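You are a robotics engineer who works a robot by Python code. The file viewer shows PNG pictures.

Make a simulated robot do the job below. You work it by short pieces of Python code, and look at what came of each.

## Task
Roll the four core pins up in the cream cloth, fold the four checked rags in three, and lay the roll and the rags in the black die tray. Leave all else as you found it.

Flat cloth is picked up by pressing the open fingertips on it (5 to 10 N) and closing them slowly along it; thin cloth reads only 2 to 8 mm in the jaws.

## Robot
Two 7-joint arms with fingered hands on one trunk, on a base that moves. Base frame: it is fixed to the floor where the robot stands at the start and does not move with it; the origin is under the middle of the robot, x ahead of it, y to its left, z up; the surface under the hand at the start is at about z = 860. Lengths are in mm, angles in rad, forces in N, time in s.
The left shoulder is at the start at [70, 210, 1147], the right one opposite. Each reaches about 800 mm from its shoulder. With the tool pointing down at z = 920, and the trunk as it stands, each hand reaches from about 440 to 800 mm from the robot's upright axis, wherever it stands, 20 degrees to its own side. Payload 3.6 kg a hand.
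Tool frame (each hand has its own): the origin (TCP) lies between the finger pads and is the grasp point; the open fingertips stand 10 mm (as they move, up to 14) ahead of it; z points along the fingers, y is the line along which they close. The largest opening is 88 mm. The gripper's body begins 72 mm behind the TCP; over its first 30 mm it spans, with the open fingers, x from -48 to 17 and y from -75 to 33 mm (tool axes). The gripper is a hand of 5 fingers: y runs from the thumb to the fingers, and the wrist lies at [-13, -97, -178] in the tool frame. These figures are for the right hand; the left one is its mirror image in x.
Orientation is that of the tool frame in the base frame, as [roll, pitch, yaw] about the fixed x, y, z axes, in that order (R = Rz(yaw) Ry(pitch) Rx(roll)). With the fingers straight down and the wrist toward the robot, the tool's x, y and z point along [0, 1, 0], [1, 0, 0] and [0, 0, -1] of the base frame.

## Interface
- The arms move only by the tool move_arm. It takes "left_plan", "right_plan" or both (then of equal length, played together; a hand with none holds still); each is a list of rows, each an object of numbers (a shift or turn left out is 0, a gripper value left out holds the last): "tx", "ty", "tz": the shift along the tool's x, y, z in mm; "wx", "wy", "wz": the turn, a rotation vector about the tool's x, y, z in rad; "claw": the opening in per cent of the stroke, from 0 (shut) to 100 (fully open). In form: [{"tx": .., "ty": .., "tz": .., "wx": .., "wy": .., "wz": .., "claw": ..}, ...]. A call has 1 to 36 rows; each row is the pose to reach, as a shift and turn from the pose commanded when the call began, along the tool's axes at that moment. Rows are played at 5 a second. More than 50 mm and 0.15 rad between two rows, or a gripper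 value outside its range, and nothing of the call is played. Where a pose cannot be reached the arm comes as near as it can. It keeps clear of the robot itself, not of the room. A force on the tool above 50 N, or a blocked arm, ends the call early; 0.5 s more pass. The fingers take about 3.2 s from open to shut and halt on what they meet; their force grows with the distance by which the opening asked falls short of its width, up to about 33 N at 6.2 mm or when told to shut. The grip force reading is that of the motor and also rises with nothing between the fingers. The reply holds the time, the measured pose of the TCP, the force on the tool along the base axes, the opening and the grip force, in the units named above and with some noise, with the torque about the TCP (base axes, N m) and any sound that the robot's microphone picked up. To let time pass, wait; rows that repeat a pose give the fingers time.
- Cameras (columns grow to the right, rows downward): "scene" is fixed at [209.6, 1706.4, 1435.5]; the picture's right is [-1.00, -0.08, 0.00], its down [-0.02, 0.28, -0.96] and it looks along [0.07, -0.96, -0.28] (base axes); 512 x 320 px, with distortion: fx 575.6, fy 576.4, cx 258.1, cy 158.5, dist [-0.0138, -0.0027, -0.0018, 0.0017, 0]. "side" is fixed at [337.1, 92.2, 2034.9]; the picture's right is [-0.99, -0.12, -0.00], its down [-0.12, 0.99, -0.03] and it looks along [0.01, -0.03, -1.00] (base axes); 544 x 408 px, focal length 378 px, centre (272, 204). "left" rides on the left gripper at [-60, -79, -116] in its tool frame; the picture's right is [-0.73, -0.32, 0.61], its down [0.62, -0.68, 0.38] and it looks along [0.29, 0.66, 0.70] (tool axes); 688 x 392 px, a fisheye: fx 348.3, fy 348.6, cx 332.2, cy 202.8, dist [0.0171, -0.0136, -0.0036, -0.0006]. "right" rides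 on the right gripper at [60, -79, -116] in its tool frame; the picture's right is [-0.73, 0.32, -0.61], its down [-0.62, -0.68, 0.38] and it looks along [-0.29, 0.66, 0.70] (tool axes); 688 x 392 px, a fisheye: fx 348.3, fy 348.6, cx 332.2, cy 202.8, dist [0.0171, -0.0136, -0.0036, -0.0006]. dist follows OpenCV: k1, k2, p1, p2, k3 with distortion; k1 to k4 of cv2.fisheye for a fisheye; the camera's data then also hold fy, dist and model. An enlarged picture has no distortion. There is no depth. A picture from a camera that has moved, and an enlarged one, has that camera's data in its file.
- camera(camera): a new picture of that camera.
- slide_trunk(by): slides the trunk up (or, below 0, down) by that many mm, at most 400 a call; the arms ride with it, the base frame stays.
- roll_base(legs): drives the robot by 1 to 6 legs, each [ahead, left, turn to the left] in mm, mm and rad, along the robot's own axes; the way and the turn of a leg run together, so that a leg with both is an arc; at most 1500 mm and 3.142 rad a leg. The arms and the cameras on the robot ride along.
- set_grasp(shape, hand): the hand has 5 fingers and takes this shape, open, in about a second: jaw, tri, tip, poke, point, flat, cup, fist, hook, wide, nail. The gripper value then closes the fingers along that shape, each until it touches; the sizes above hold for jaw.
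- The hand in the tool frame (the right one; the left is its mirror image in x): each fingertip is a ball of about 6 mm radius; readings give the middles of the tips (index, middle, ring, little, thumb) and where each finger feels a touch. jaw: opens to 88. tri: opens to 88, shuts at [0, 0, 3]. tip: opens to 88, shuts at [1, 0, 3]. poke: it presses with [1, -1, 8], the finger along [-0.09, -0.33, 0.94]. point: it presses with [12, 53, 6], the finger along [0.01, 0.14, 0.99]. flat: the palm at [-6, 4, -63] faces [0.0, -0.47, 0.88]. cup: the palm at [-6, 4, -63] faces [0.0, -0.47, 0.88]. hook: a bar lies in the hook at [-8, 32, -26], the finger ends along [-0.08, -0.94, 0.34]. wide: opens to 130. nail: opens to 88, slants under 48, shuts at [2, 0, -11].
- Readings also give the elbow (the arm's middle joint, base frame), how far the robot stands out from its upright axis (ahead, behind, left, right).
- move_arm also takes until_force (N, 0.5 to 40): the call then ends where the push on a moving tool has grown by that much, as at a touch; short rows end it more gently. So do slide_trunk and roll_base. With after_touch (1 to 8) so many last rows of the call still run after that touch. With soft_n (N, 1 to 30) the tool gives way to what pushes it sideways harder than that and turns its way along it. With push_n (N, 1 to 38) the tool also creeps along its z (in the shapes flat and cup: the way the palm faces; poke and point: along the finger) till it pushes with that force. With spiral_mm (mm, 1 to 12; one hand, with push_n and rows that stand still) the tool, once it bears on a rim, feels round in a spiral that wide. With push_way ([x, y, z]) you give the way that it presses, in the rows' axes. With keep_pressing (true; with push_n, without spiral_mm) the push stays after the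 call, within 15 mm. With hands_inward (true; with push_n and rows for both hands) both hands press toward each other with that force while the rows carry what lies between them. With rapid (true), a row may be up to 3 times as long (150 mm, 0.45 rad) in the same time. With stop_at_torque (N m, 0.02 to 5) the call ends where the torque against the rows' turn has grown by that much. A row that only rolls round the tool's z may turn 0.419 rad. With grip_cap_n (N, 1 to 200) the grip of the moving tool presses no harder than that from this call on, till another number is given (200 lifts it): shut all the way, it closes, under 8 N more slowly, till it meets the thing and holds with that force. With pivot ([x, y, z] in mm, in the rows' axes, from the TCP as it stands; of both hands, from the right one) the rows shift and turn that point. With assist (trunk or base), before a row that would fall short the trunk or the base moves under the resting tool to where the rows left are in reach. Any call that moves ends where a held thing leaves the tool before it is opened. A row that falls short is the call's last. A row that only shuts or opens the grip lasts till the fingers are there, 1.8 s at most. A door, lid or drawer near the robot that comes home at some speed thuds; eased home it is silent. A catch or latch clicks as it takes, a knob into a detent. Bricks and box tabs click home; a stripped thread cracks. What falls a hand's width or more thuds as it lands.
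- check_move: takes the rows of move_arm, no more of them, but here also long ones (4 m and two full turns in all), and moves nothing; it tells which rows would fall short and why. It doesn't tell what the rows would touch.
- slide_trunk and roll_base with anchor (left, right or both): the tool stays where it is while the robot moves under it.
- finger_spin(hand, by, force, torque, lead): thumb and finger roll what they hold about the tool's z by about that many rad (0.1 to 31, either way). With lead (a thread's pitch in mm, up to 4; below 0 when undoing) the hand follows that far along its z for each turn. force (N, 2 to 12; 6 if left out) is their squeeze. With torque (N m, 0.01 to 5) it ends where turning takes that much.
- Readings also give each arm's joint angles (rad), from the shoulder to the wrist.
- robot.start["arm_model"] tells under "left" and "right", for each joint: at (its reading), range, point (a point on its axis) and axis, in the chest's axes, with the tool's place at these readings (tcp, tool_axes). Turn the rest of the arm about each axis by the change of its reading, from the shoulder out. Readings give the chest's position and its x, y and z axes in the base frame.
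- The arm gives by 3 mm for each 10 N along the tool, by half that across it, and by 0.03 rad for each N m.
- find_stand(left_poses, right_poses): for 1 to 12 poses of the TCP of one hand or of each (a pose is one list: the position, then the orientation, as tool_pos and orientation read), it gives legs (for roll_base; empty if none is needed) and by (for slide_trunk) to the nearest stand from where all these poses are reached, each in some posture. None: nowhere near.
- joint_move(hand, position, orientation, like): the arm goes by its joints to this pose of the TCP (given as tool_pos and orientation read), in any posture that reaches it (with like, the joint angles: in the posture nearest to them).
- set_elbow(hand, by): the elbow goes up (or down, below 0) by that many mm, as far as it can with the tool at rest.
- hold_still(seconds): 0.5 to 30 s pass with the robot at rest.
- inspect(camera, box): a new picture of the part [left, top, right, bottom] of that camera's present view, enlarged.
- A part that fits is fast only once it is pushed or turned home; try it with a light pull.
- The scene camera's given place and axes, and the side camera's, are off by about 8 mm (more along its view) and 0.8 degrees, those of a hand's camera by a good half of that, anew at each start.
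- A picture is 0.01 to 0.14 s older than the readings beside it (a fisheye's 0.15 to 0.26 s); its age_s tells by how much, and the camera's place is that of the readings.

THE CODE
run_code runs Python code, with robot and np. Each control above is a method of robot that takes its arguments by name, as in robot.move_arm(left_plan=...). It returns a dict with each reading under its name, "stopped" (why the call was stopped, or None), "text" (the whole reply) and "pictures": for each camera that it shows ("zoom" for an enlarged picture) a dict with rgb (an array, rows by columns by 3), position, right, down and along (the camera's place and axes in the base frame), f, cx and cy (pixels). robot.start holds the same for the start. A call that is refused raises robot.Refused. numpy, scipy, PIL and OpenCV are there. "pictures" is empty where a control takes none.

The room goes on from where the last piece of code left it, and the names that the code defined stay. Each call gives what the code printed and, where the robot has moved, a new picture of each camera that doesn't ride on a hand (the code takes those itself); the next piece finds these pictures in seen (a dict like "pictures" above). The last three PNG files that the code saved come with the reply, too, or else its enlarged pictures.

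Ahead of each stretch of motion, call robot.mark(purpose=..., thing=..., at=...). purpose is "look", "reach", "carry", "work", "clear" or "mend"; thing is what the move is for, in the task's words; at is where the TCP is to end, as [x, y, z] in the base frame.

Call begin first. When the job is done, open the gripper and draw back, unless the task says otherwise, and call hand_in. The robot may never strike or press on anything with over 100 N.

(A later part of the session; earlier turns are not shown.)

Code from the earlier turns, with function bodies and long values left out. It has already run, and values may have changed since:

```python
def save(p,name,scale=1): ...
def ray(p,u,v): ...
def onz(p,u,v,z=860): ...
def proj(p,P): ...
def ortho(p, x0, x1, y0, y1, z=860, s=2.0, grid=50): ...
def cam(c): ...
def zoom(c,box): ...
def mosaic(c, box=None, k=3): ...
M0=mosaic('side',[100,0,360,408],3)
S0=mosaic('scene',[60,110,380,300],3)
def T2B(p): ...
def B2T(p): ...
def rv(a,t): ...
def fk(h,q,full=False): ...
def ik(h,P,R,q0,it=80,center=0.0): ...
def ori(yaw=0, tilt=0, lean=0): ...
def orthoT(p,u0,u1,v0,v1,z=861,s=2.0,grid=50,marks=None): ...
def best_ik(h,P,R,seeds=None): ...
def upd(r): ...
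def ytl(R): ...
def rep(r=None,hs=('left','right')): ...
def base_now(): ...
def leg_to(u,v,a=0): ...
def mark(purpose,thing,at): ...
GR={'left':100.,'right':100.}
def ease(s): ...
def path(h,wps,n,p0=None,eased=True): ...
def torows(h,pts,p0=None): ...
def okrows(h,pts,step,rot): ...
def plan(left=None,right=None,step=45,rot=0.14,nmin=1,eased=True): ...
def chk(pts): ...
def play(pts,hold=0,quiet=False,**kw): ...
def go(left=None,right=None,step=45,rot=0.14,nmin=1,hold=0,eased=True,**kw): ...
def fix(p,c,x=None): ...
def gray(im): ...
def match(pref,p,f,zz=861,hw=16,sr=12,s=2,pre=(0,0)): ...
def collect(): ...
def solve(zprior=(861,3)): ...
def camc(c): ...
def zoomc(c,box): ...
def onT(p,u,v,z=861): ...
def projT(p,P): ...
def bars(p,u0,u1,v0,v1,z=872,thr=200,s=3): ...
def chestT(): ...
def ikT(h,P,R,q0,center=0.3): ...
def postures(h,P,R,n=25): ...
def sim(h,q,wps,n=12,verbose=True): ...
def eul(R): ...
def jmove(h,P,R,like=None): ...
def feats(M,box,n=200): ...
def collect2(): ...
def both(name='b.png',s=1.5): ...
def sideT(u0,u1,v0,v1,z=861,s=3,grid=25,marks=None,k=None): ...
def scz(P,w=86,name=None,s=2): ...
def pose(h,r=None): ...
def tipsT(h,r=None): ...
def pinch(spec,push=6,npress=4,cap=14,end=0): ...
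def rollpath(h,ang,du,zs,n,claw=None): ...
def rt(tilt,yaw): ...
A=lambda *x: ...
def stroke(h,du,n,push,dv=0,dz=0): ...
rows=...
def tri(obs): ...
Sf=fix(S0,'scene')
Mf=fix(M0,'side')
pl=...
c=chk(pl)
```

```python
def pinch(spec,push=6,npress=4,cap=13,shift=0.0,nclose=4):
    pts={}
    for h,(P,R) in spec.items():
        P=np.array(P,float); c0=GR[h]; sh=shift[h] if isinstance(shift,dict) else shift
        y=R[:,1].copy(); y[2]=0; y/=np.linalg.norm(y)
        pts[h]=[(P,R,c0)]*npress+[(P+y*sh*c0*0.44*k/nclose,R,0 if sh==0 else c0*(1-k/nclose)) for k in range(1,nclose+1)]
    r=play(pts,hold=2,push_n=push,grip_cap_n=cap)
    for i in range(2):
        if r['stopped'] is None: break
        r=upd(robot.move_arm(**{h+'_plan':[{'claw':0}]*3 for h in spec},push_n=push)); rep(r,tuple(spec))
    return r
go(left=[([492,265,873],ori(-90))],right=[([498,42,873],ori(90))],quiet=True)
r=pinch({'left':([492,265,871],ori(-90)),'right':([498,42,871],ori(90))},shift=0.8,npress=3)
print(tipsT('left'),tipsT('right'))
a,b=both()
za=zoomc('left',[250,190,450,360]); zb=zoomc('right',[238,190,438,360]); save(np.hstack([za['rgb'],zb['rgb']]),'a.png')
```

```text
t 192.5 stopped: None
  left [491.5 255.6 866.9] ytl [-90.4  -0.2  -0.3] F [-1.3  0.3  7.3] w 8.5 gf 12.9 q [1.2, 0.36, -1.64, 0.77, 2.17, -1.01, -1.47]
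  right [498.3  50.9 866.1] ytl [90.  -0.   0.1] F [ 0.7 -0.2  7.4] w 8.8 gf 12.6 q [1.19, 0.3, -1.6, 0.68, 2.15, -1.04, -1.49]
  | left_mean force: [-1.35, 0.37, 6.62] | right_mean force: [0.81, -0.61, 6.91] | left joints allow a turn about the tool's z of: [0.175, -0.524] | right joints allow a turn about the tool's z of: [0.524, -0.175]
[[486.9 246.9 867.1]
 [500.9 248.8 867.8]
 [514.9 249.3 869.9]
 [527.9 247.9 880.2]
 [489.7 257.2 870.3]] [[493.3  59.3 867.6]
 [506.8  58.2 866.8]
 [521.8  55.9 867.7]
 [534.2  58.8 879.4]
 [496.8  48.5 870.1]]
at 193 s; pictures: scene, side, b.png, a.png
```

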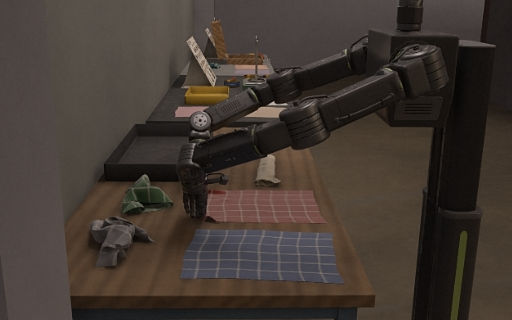

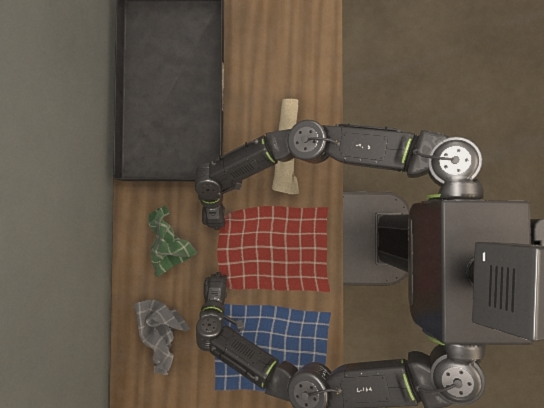

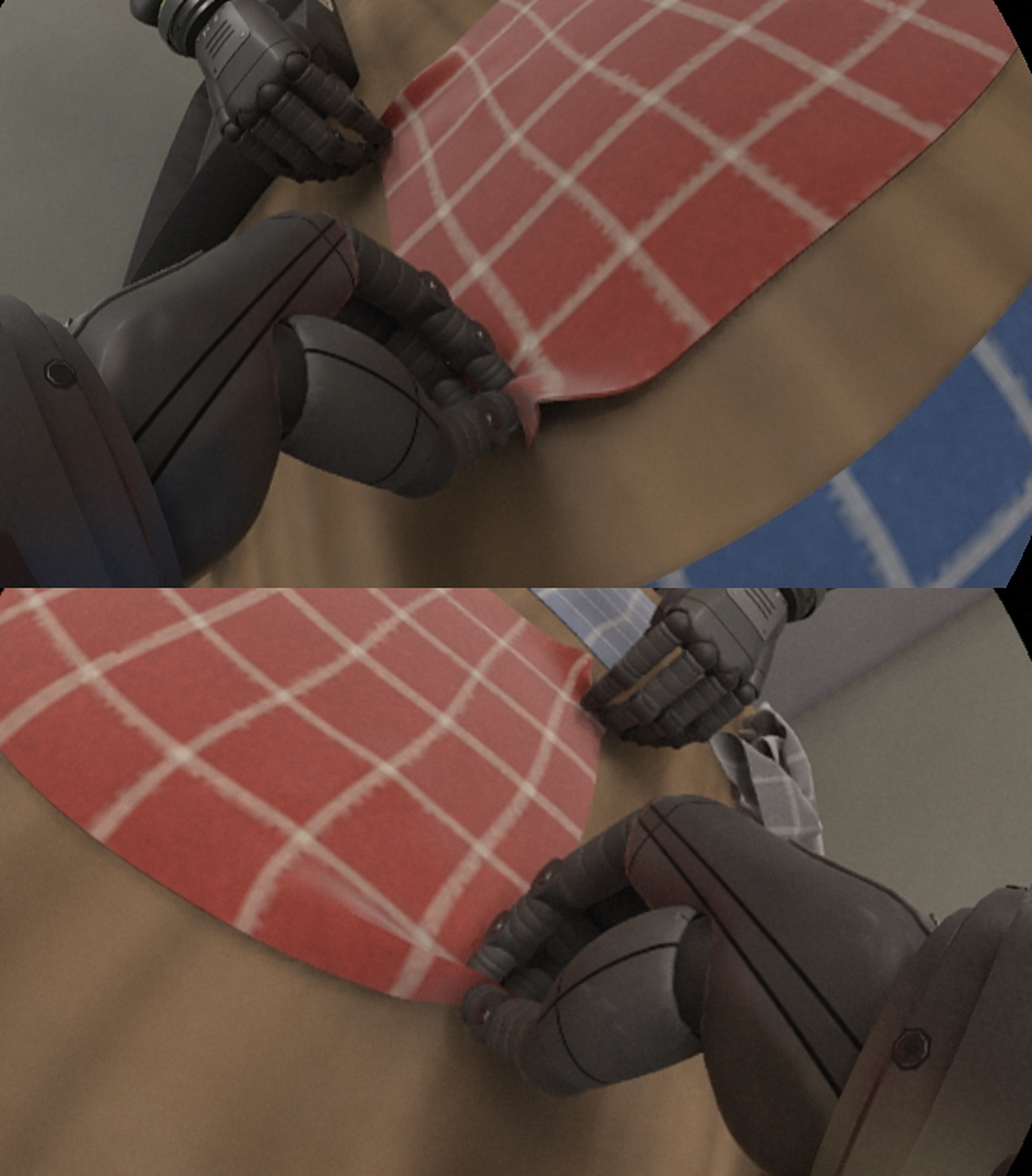

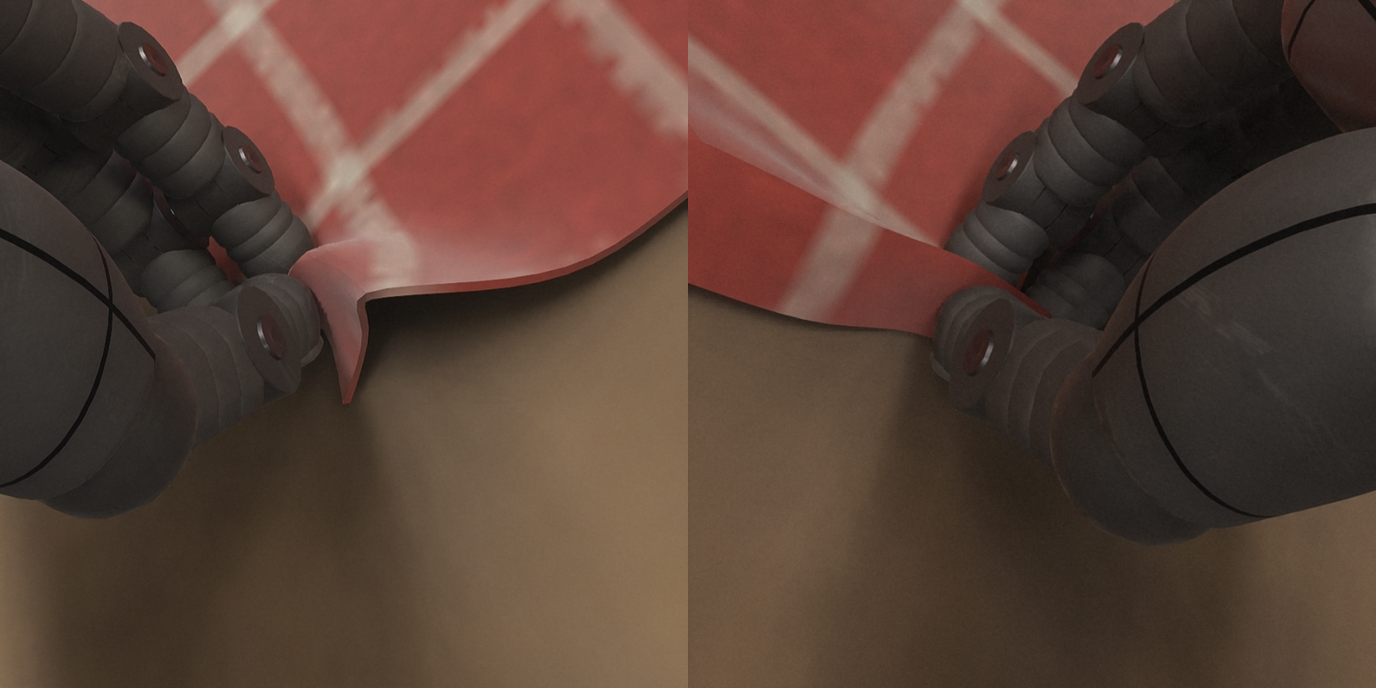

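```python
mark('work','red checked rag',[400,43,945])
r=go(left=[([472,258,903],rt(-3,-90)),([402,260,945],rt(-10,-90))],right=[([477,48,903],rt(-3,90)),([406,44,945],rt(-10,90))],step=24)
a,b=both(); z=scz([400,200,900],120,name='c.png')
```

```text
t 194.1 stopped: stopped in row 5 (left hand): the held thing left the tool; the commanded pose is now the measured one
  left [445.9 260.4 924.8] ytl [-89.8   0.3   6.3] F [-0.2 -0.4  0.2] w 0.0 gf 7.0 q [1.33, 0.68, -1.72, 1.42, 1.96, -0.77, -1.12]
  right [449.3  45.5 925.5] ytl [90.   0.3 -6. ] F [ 0.4  0.2 -0.1] w 5.8 gf 13.3 q [1.31, 0.65, -1.68, 1.39, 1.94, -0.8, -1.12]
  | left joints allow a turn about the tool's z of: [1.222, -0.349] | right joints allow a turn about the tool's z of: [0.349, -1.047] | stopped in row 5 (left hand): the held thing left the tool; the commanded pose is now the measured one
at 194 s; pictures: scene, side, b.png, c.png
```

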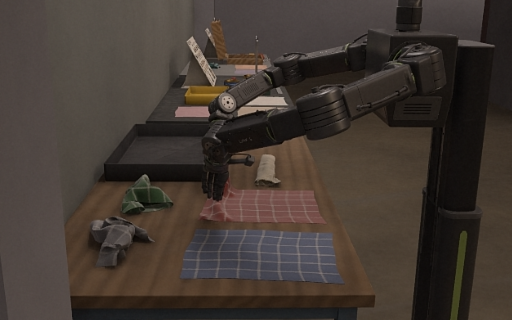

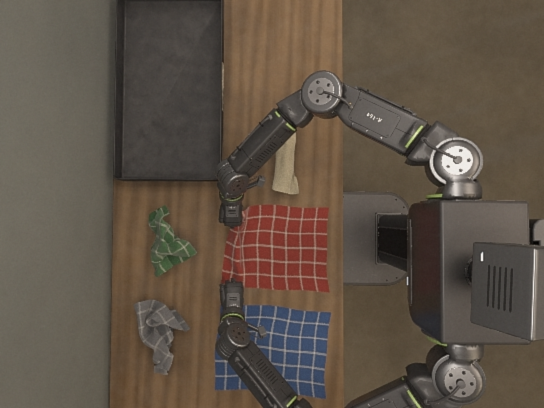

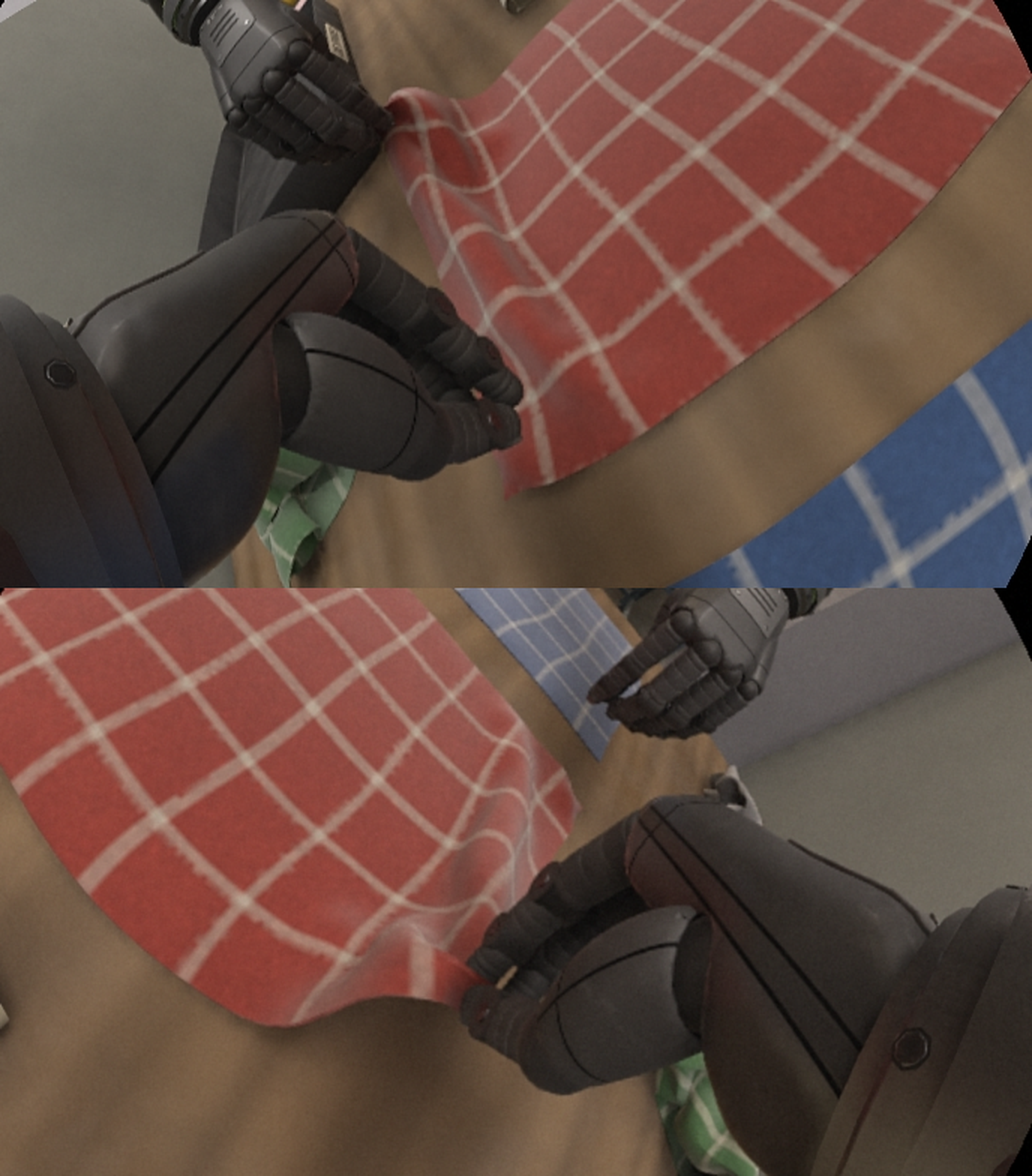

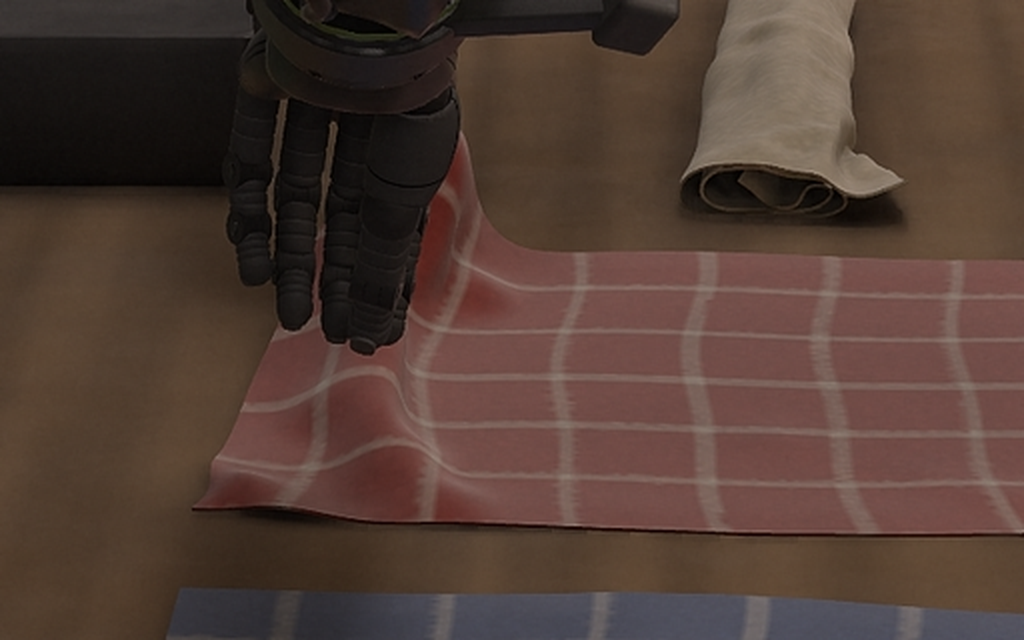

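```python
a,b=both()
save(np.hstack([orthoT(a,400,540,180,320,861,5,10),orthoT(b,400,540,180,320,861,5,10)]),'a.png')
print(tipsT('right'))
```

```text
[[444.3  53.7 922.2]
 [458.1  52.8 922.6]
 [472.1  48.5 926.9]
 [483.4  51.3 939.1]
 [447.5  43.  925. ]]
at 194 s; pictures: b.png, a.png
```

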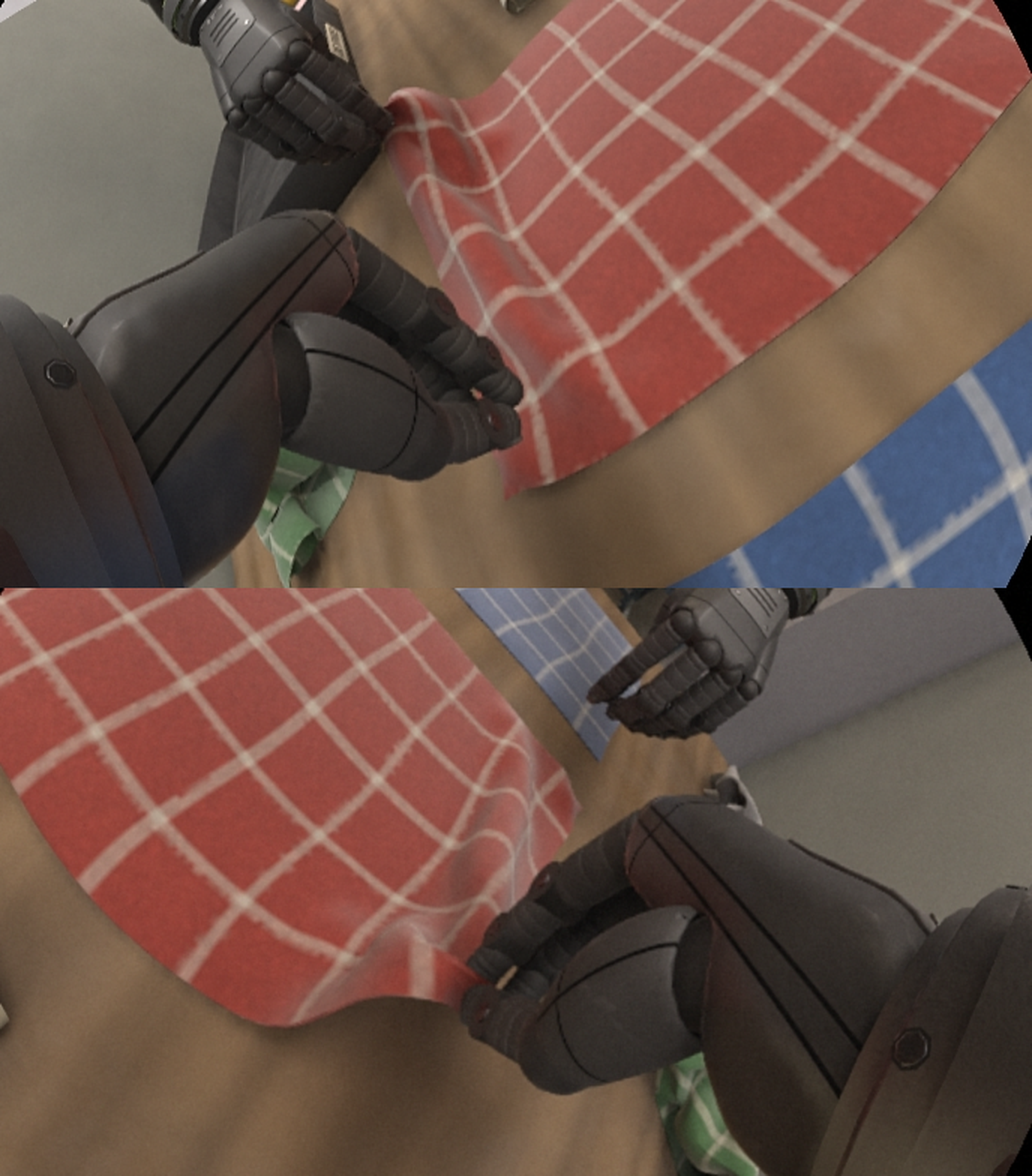

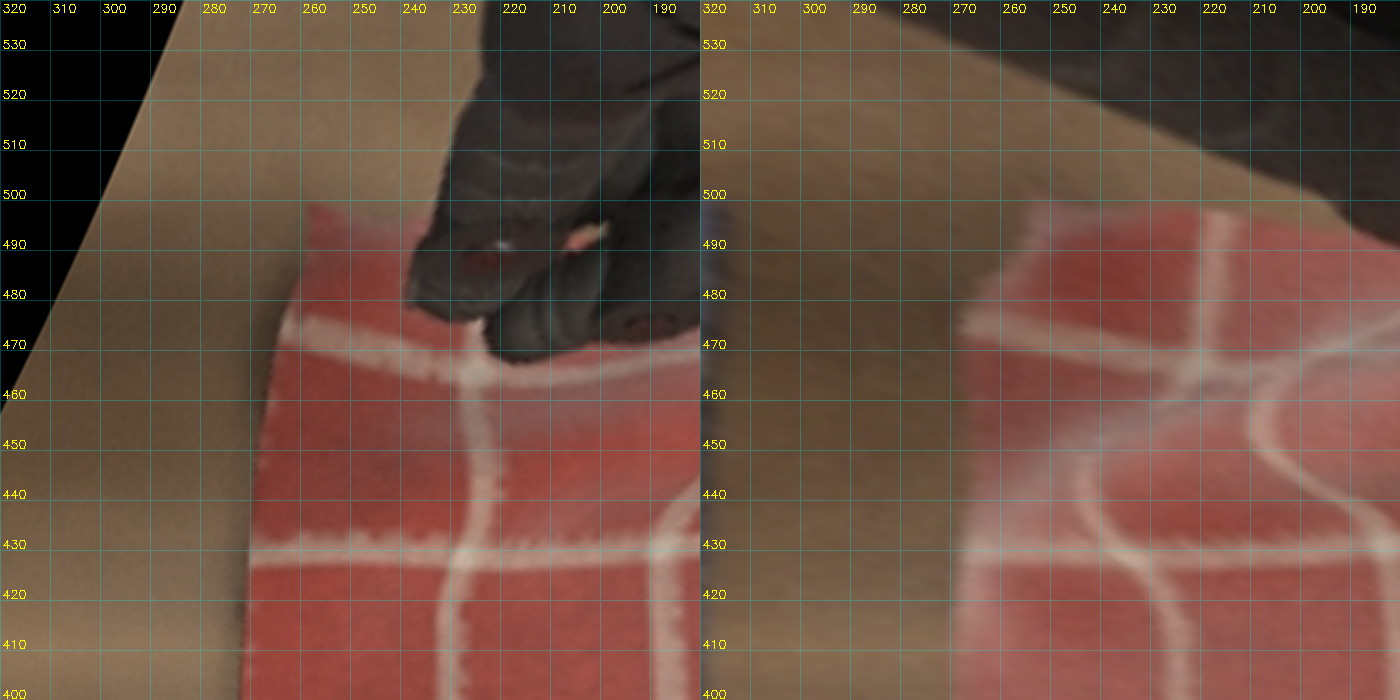

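```python
mark('mend','red checked rag',[488,232,871])
go(left=[([480,238,895],ori(-90),28),([488,232,874],ori(-90),30)],step=20,hold=1,quiet=True)
r=pinch({'left':([488,232,871],ori(-90))},shift=0.8,npress=3,cap=14)
print(tipsT('left'))
a,b=both()
za=zoomc('left',[250,190,450,360]); zb=zoomc('right',[238,190,438,360]); save(np.hstack([za['rgb'],zb['rgb']]),'a.png')
```

```text
t 197.6 stopped: stopped in row 7 (left hand): the held thing left the tool; the commanded pose is now the measured one
  left [488.  224.6 868.6] ytl [-90.   -0.2   0.1] F [-0.3 -0.5  4.4] w 6.5 gf 0.0 q [1.19, 0.34, -1.6, 0.82, 2.09, -0.97, -1.38]
  | left joints allow a turn about the tool's z of: [0.175, -0.524] | stopped in row 7 (left hand): the held thing left the tool; the commanded pose is now the measured one
t 198.9 stopped: None
  left [488.  225.1 868.5] ytl [-90.   -0.1   0.1] F [-1.7 -1.6  5. ] w 0.0 gf 13.8 q [1.19, 0.34, -1.6, 0.82, 2.09, -0.97, -1.38]
  | left_mean force: [-1.27, -1.39, 5.57] | right_mean force: [0.88, 0.53, -0.19] | left joints allow a turn about the tool's z of: [0.175, -0.524]
[[485.  223.1 867.7]
 [499.4 225.5 866.9]
 [511.3 226.3 870.1]
 [524.  225.2 881. ]
 [490.6 225.4 868.3]]
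at 199 s; pictures: scene, side, b.png, a.png
```

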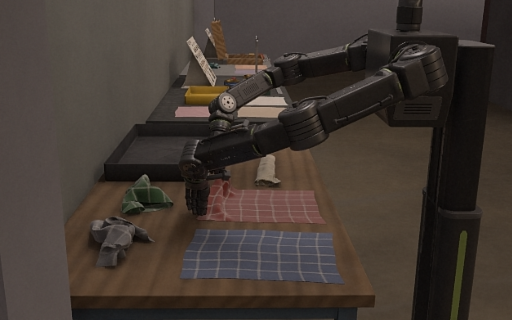

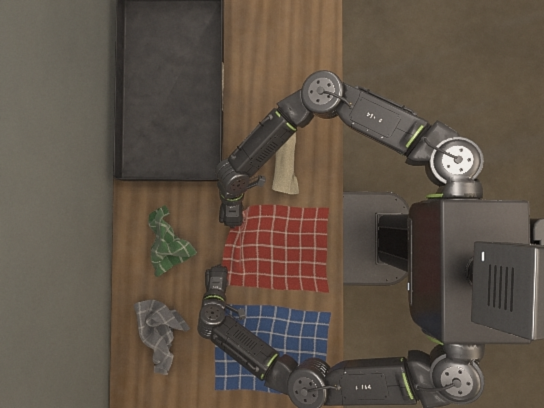

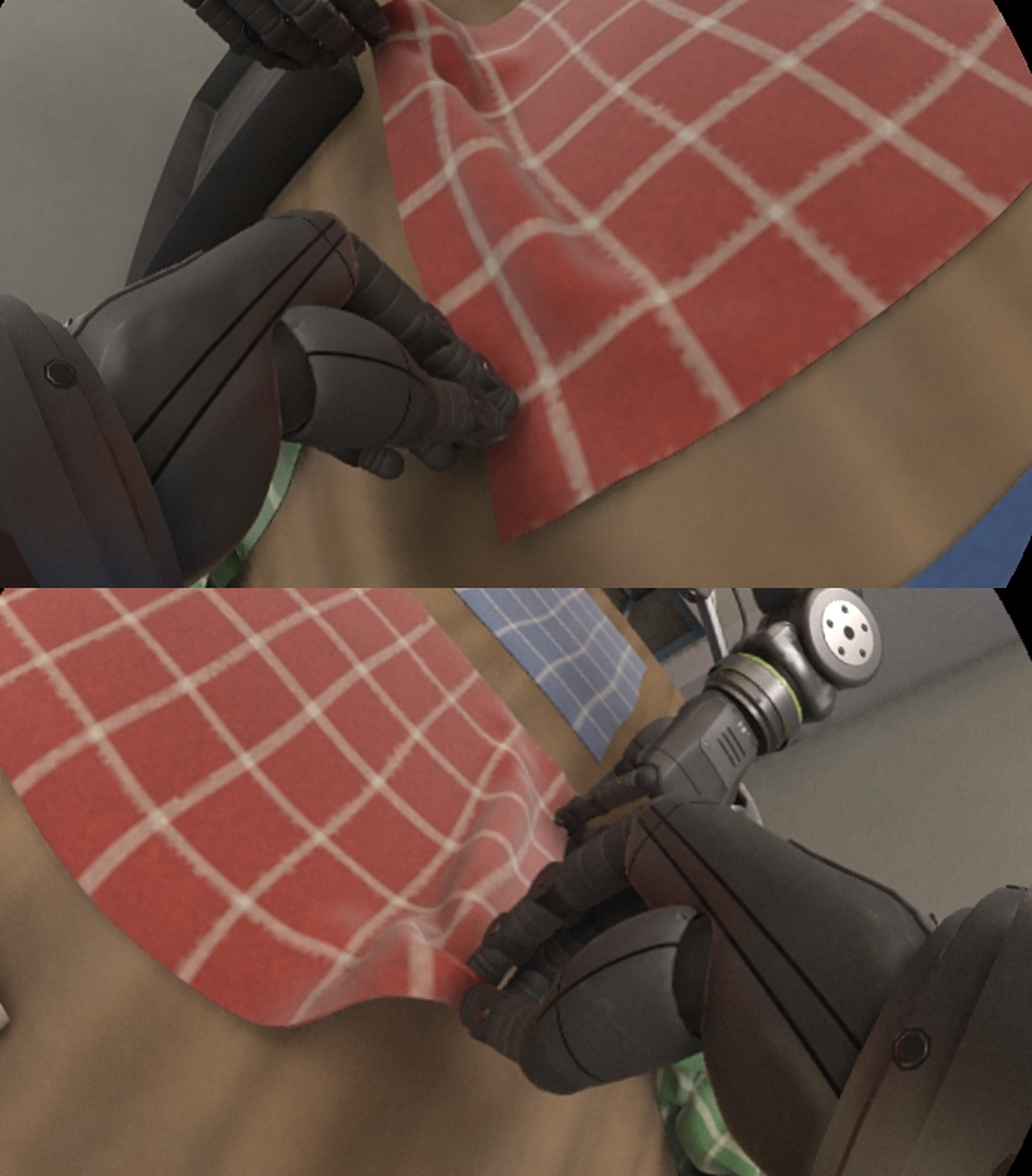

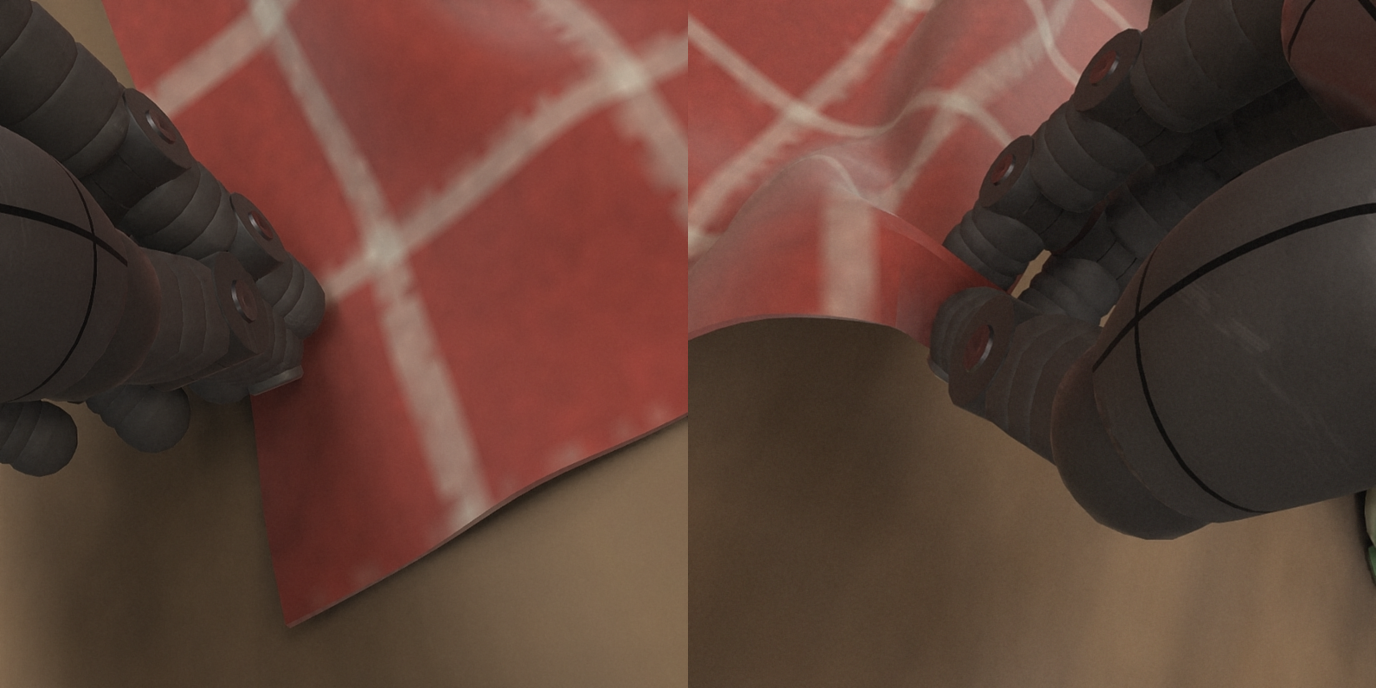

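```python
save(orthoT(a,400,540,180,320,861,5,10),'a.png')
```

```text
at 199 s; pictures: a.png
```

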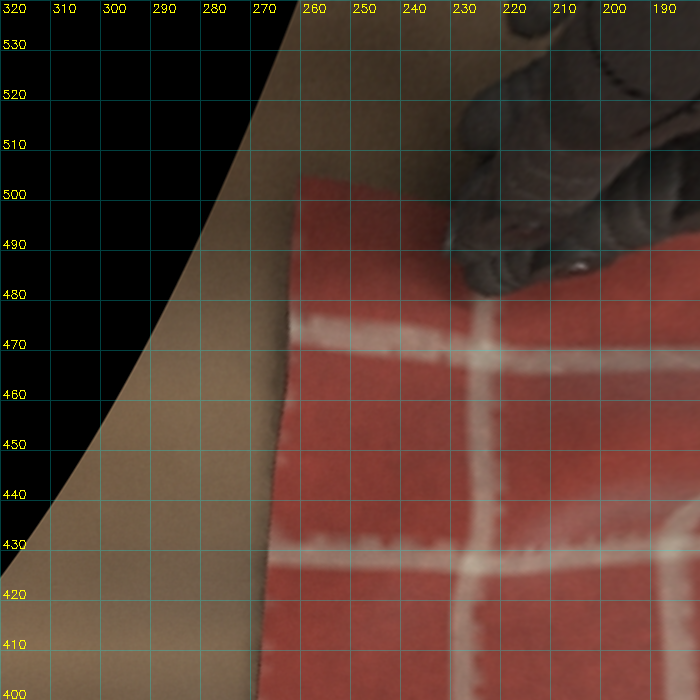

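```python
def tl(yaw,tilt): return ori(yaw,tilt)   # tilt about the hand's own x
mark('mend','red checked rag',[490,233,871])
go(left=[([488,227,877],ori(-90),6),([490,233,877],ori(-90,-2.5),36)],nmin=4,hold=2,quiet=True)
r=pinch({'left':([490,233,870.5],ori(-90,-2.5))},shift=0.8,npress=5,cap=14,push=8,nclose=7)
print(tipsT('left'))
a,b=both()
za=zoomc('left',[250,190,450,360]); zb=zoomc('right',[238,190,438,360]); save(np.hstack([za['rgb'],zb['rgb']]),'a.png')
```

```text
t 204.1 stopped: None
  left [490.6 220.6 866.4] ytl [-90.   -2.5   0.3] F [-0.   1.5  8.6] w 6.0 gf 14.5 q [1.16, 0.32, -1.55, 0.78, 2.1, -0.99, -1.42]
  | left_mean force: [-0.35, 1.58, 8.07] | right_mean force: [0.06, 0.48, -0.41] | left joints allow a turn about the tool's z of: [0.175, -0.524]
[[485.3 212.3 867.7]
 [499.4 213.8 868.1]
 [513.  215.2 869.9]
 [526.6 214.4 880.3]
 [491.3 222.4 870.2]]
at 204 s; pictures: scene, side, b.png, a.png
```

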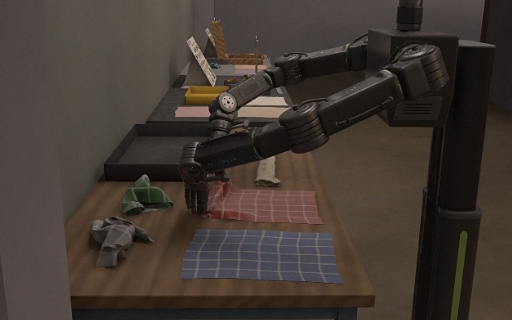

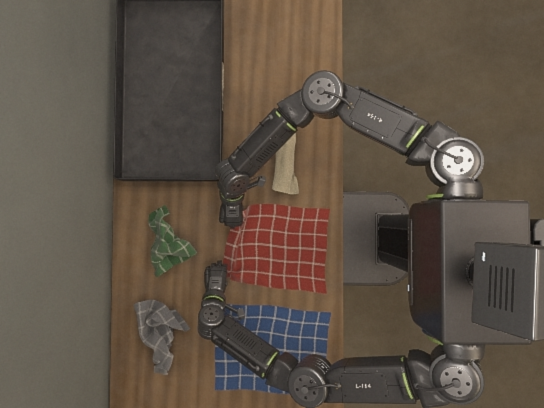

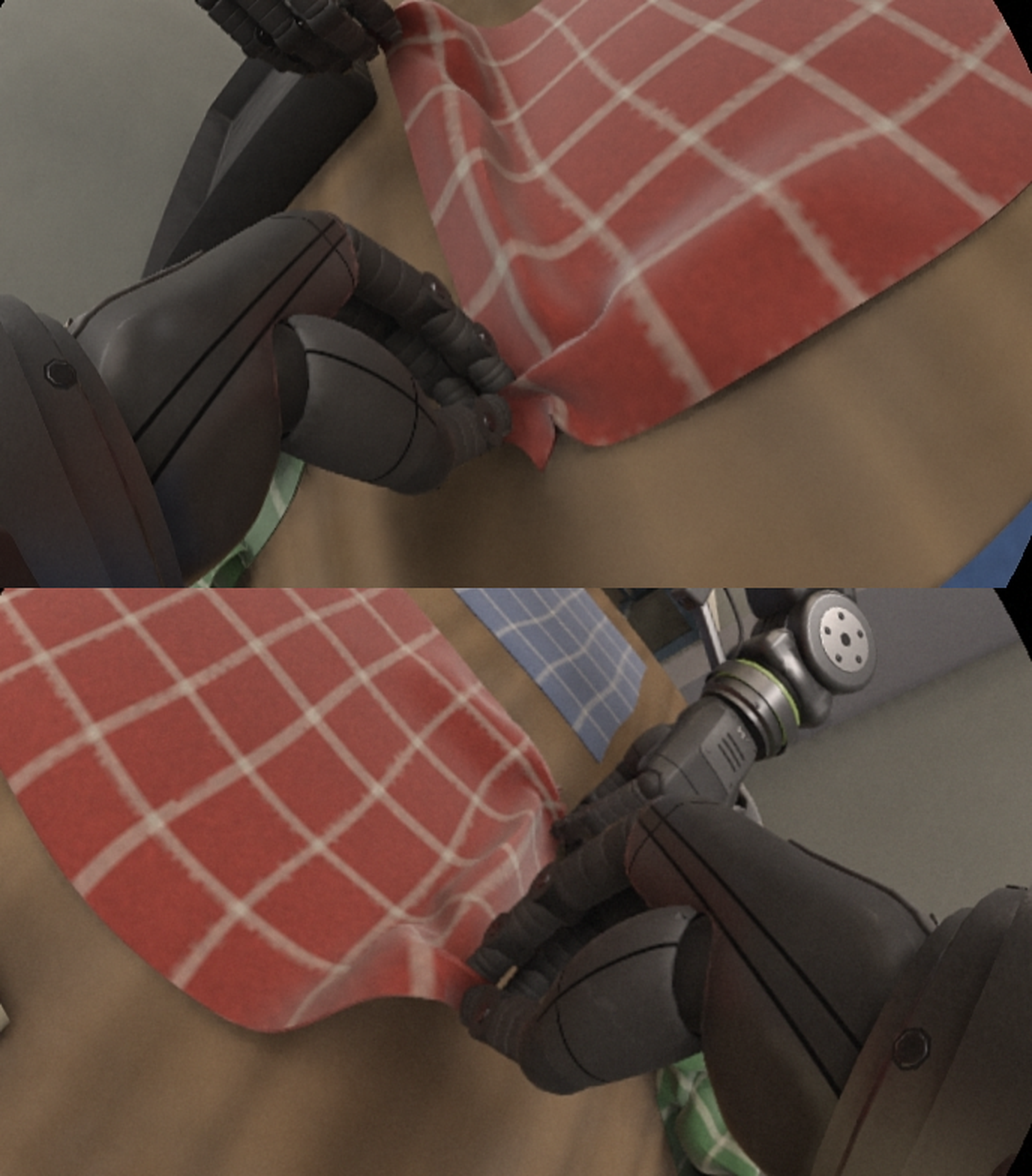

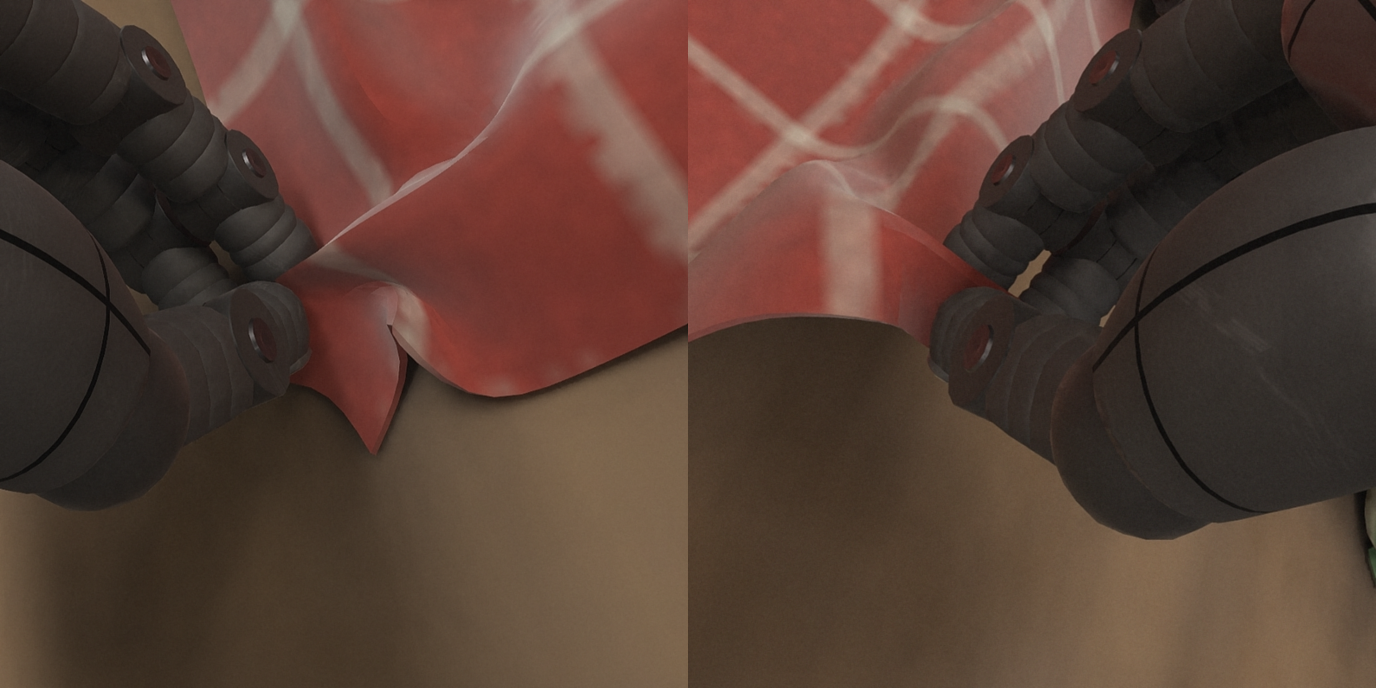

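```python
print(pose('left'),pose('right'))
save(sideT(100,840,-80,720,s=1.5,grid=50),'s.png')
a,b=both()
scz([380,150,880],200,name='c.png')
print(tipsT('left'),tipsT('right'))
```

```text
(array([490.6, 220.6, 866.4]), array([[ 1.,  0.,  0.],
       [ 0., -1., -0.],
       [ 0.,  0., -1.]])) (array([448. ,  45.5, 926.2]), array([[-1. , -0. ,  0.1],
       [-0. ,  1. , -0. ],
       [-0.1, -0. , -1. ]]))
[[485.3 212.3 867.7]
 [499.4 213.8 868.1]
 [513.  215.2 869.9]
 [526.6 214.4 880.3]
 [491.3 222.4 870.2]] [[443.1  53.6 922.9]
 [456.9  52.7 923.3]
 [470.9  48.5 927.6]
 [482.2  51.2 939.9]
 [446.3  43.  925.7]]
at 204 s; pictures: s.png, b.png, c.png
```

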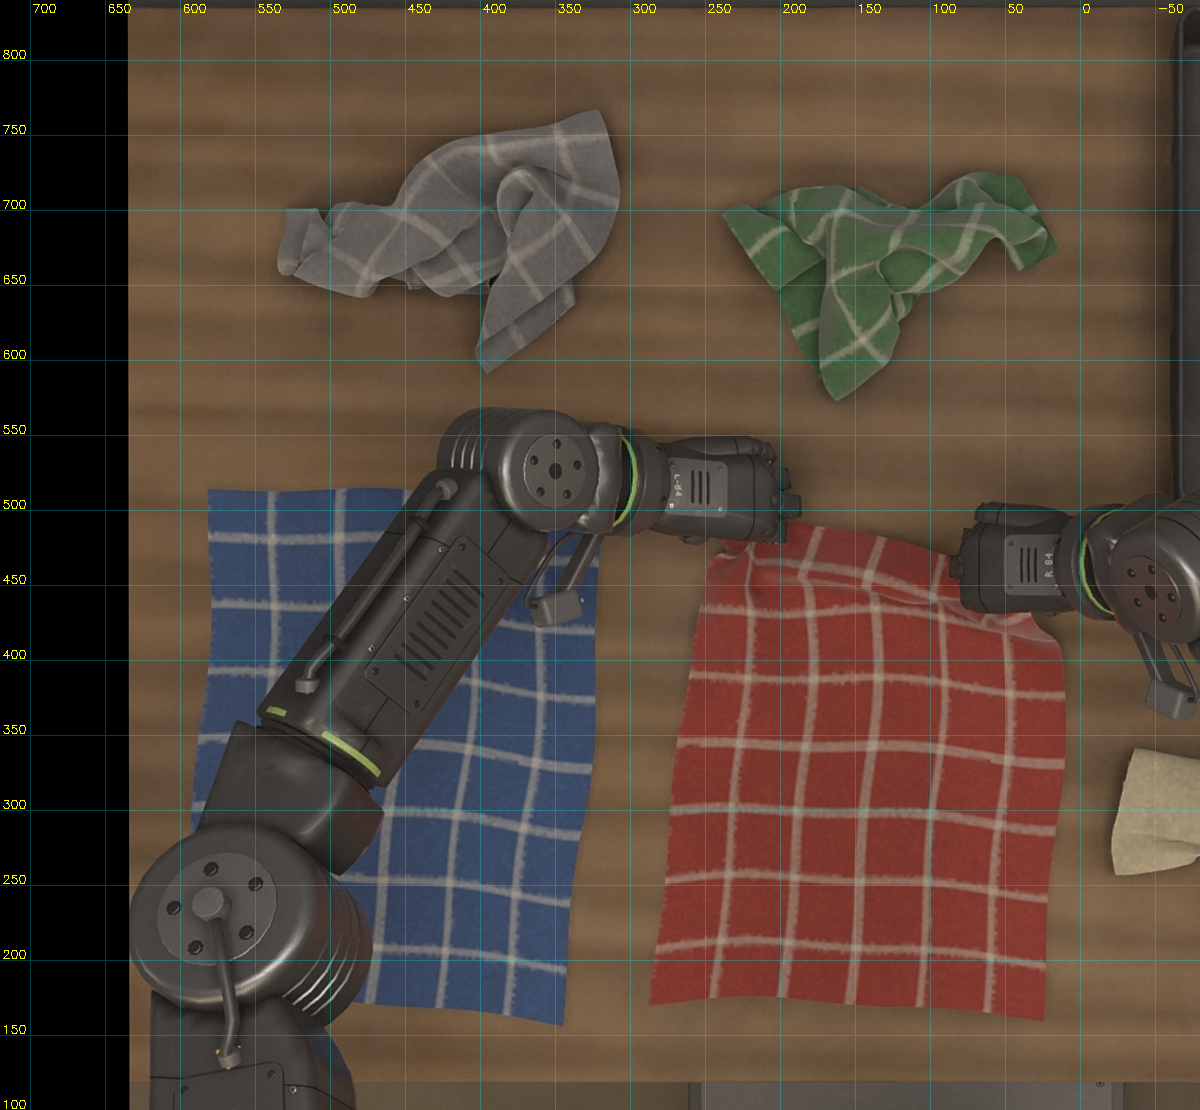

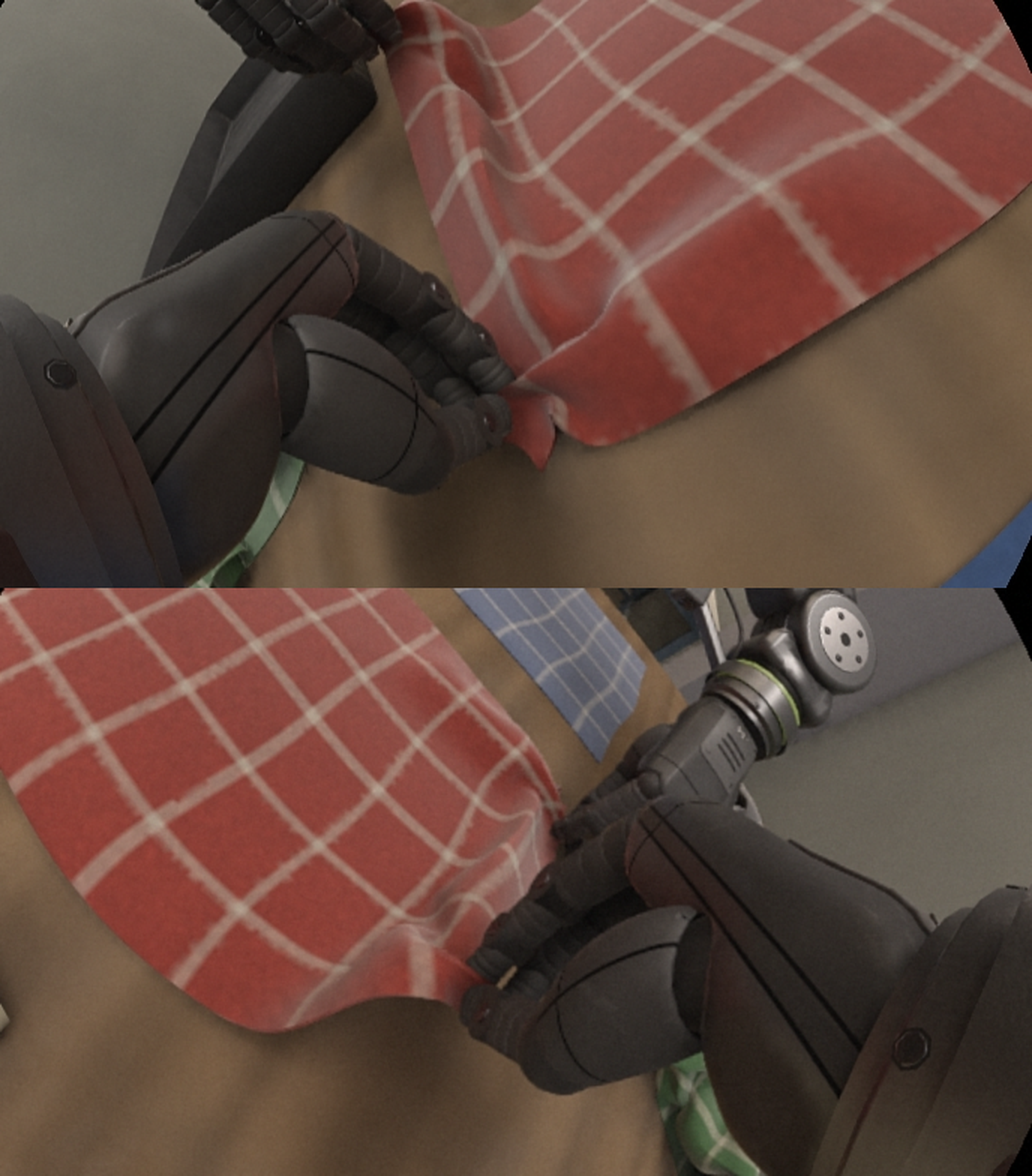

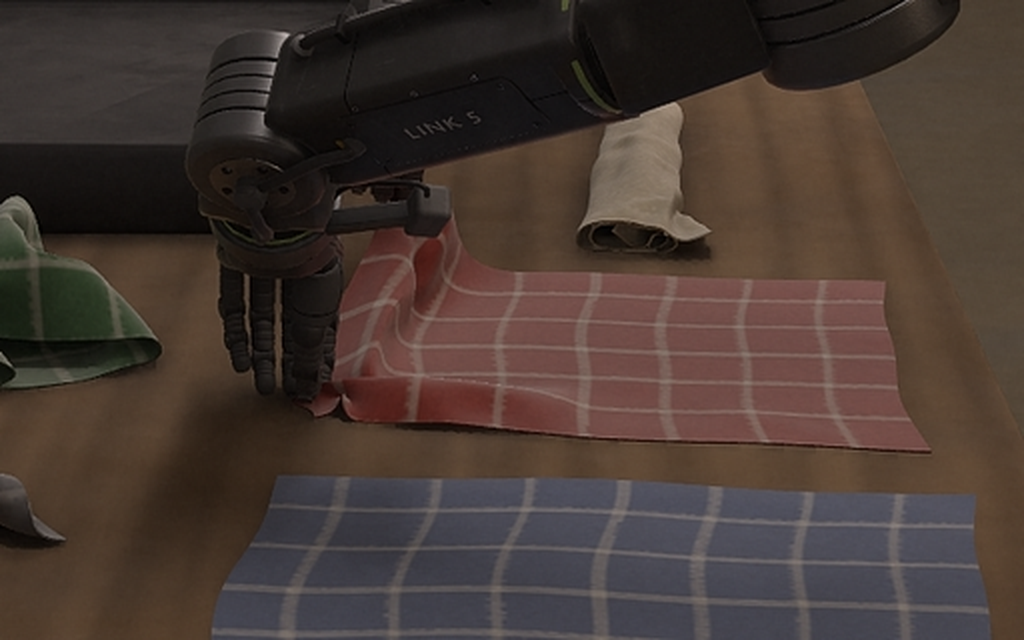

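```python
mark('work','red checked rag: fold the far third over',[410,236,942])
r=go(left=[(A(486,221,882),ori(-90,-2.5)),(A(455,228,925),rt(-6,-90)),(A(410,235,942),rt(-10,-90))],
     right=[(A(447,45.5,926),rt(-6,90)),(A(440,46,930),rt(-6,90)),(A(402,50,942),rt(-10,90))],step=18,nmin=8)
a,b=both()
scz([380,150,900],200,name='c.png')
```

```text
t 207.2 stopped: None
  left [409.6 235.3 941.5] ytl [-89.8   0.1   9.6] F [ 0.  -0.7 -0.9] w 5.2 gf 14.3 q [1.35, 0.74, -1.74, 1.68, 1.72, -0.68, -0.85]
  right [402.9  50.3 941.9] ytl [89.9 -0.4 -9.7] F [ 0.8  0.8 -0.1] w 5.8 gf 12.8 q [1.35, 0.79, -1.74, 1.7, 1.75, -0.68, -0.9]
  | left joints allow a turn about the tool's z of: [2.443, -0.175] | right joints allow a turn about the tool's z of: [0.175, -2.618]
at 207 s; pictures: scene, side, b.png, c.png
```

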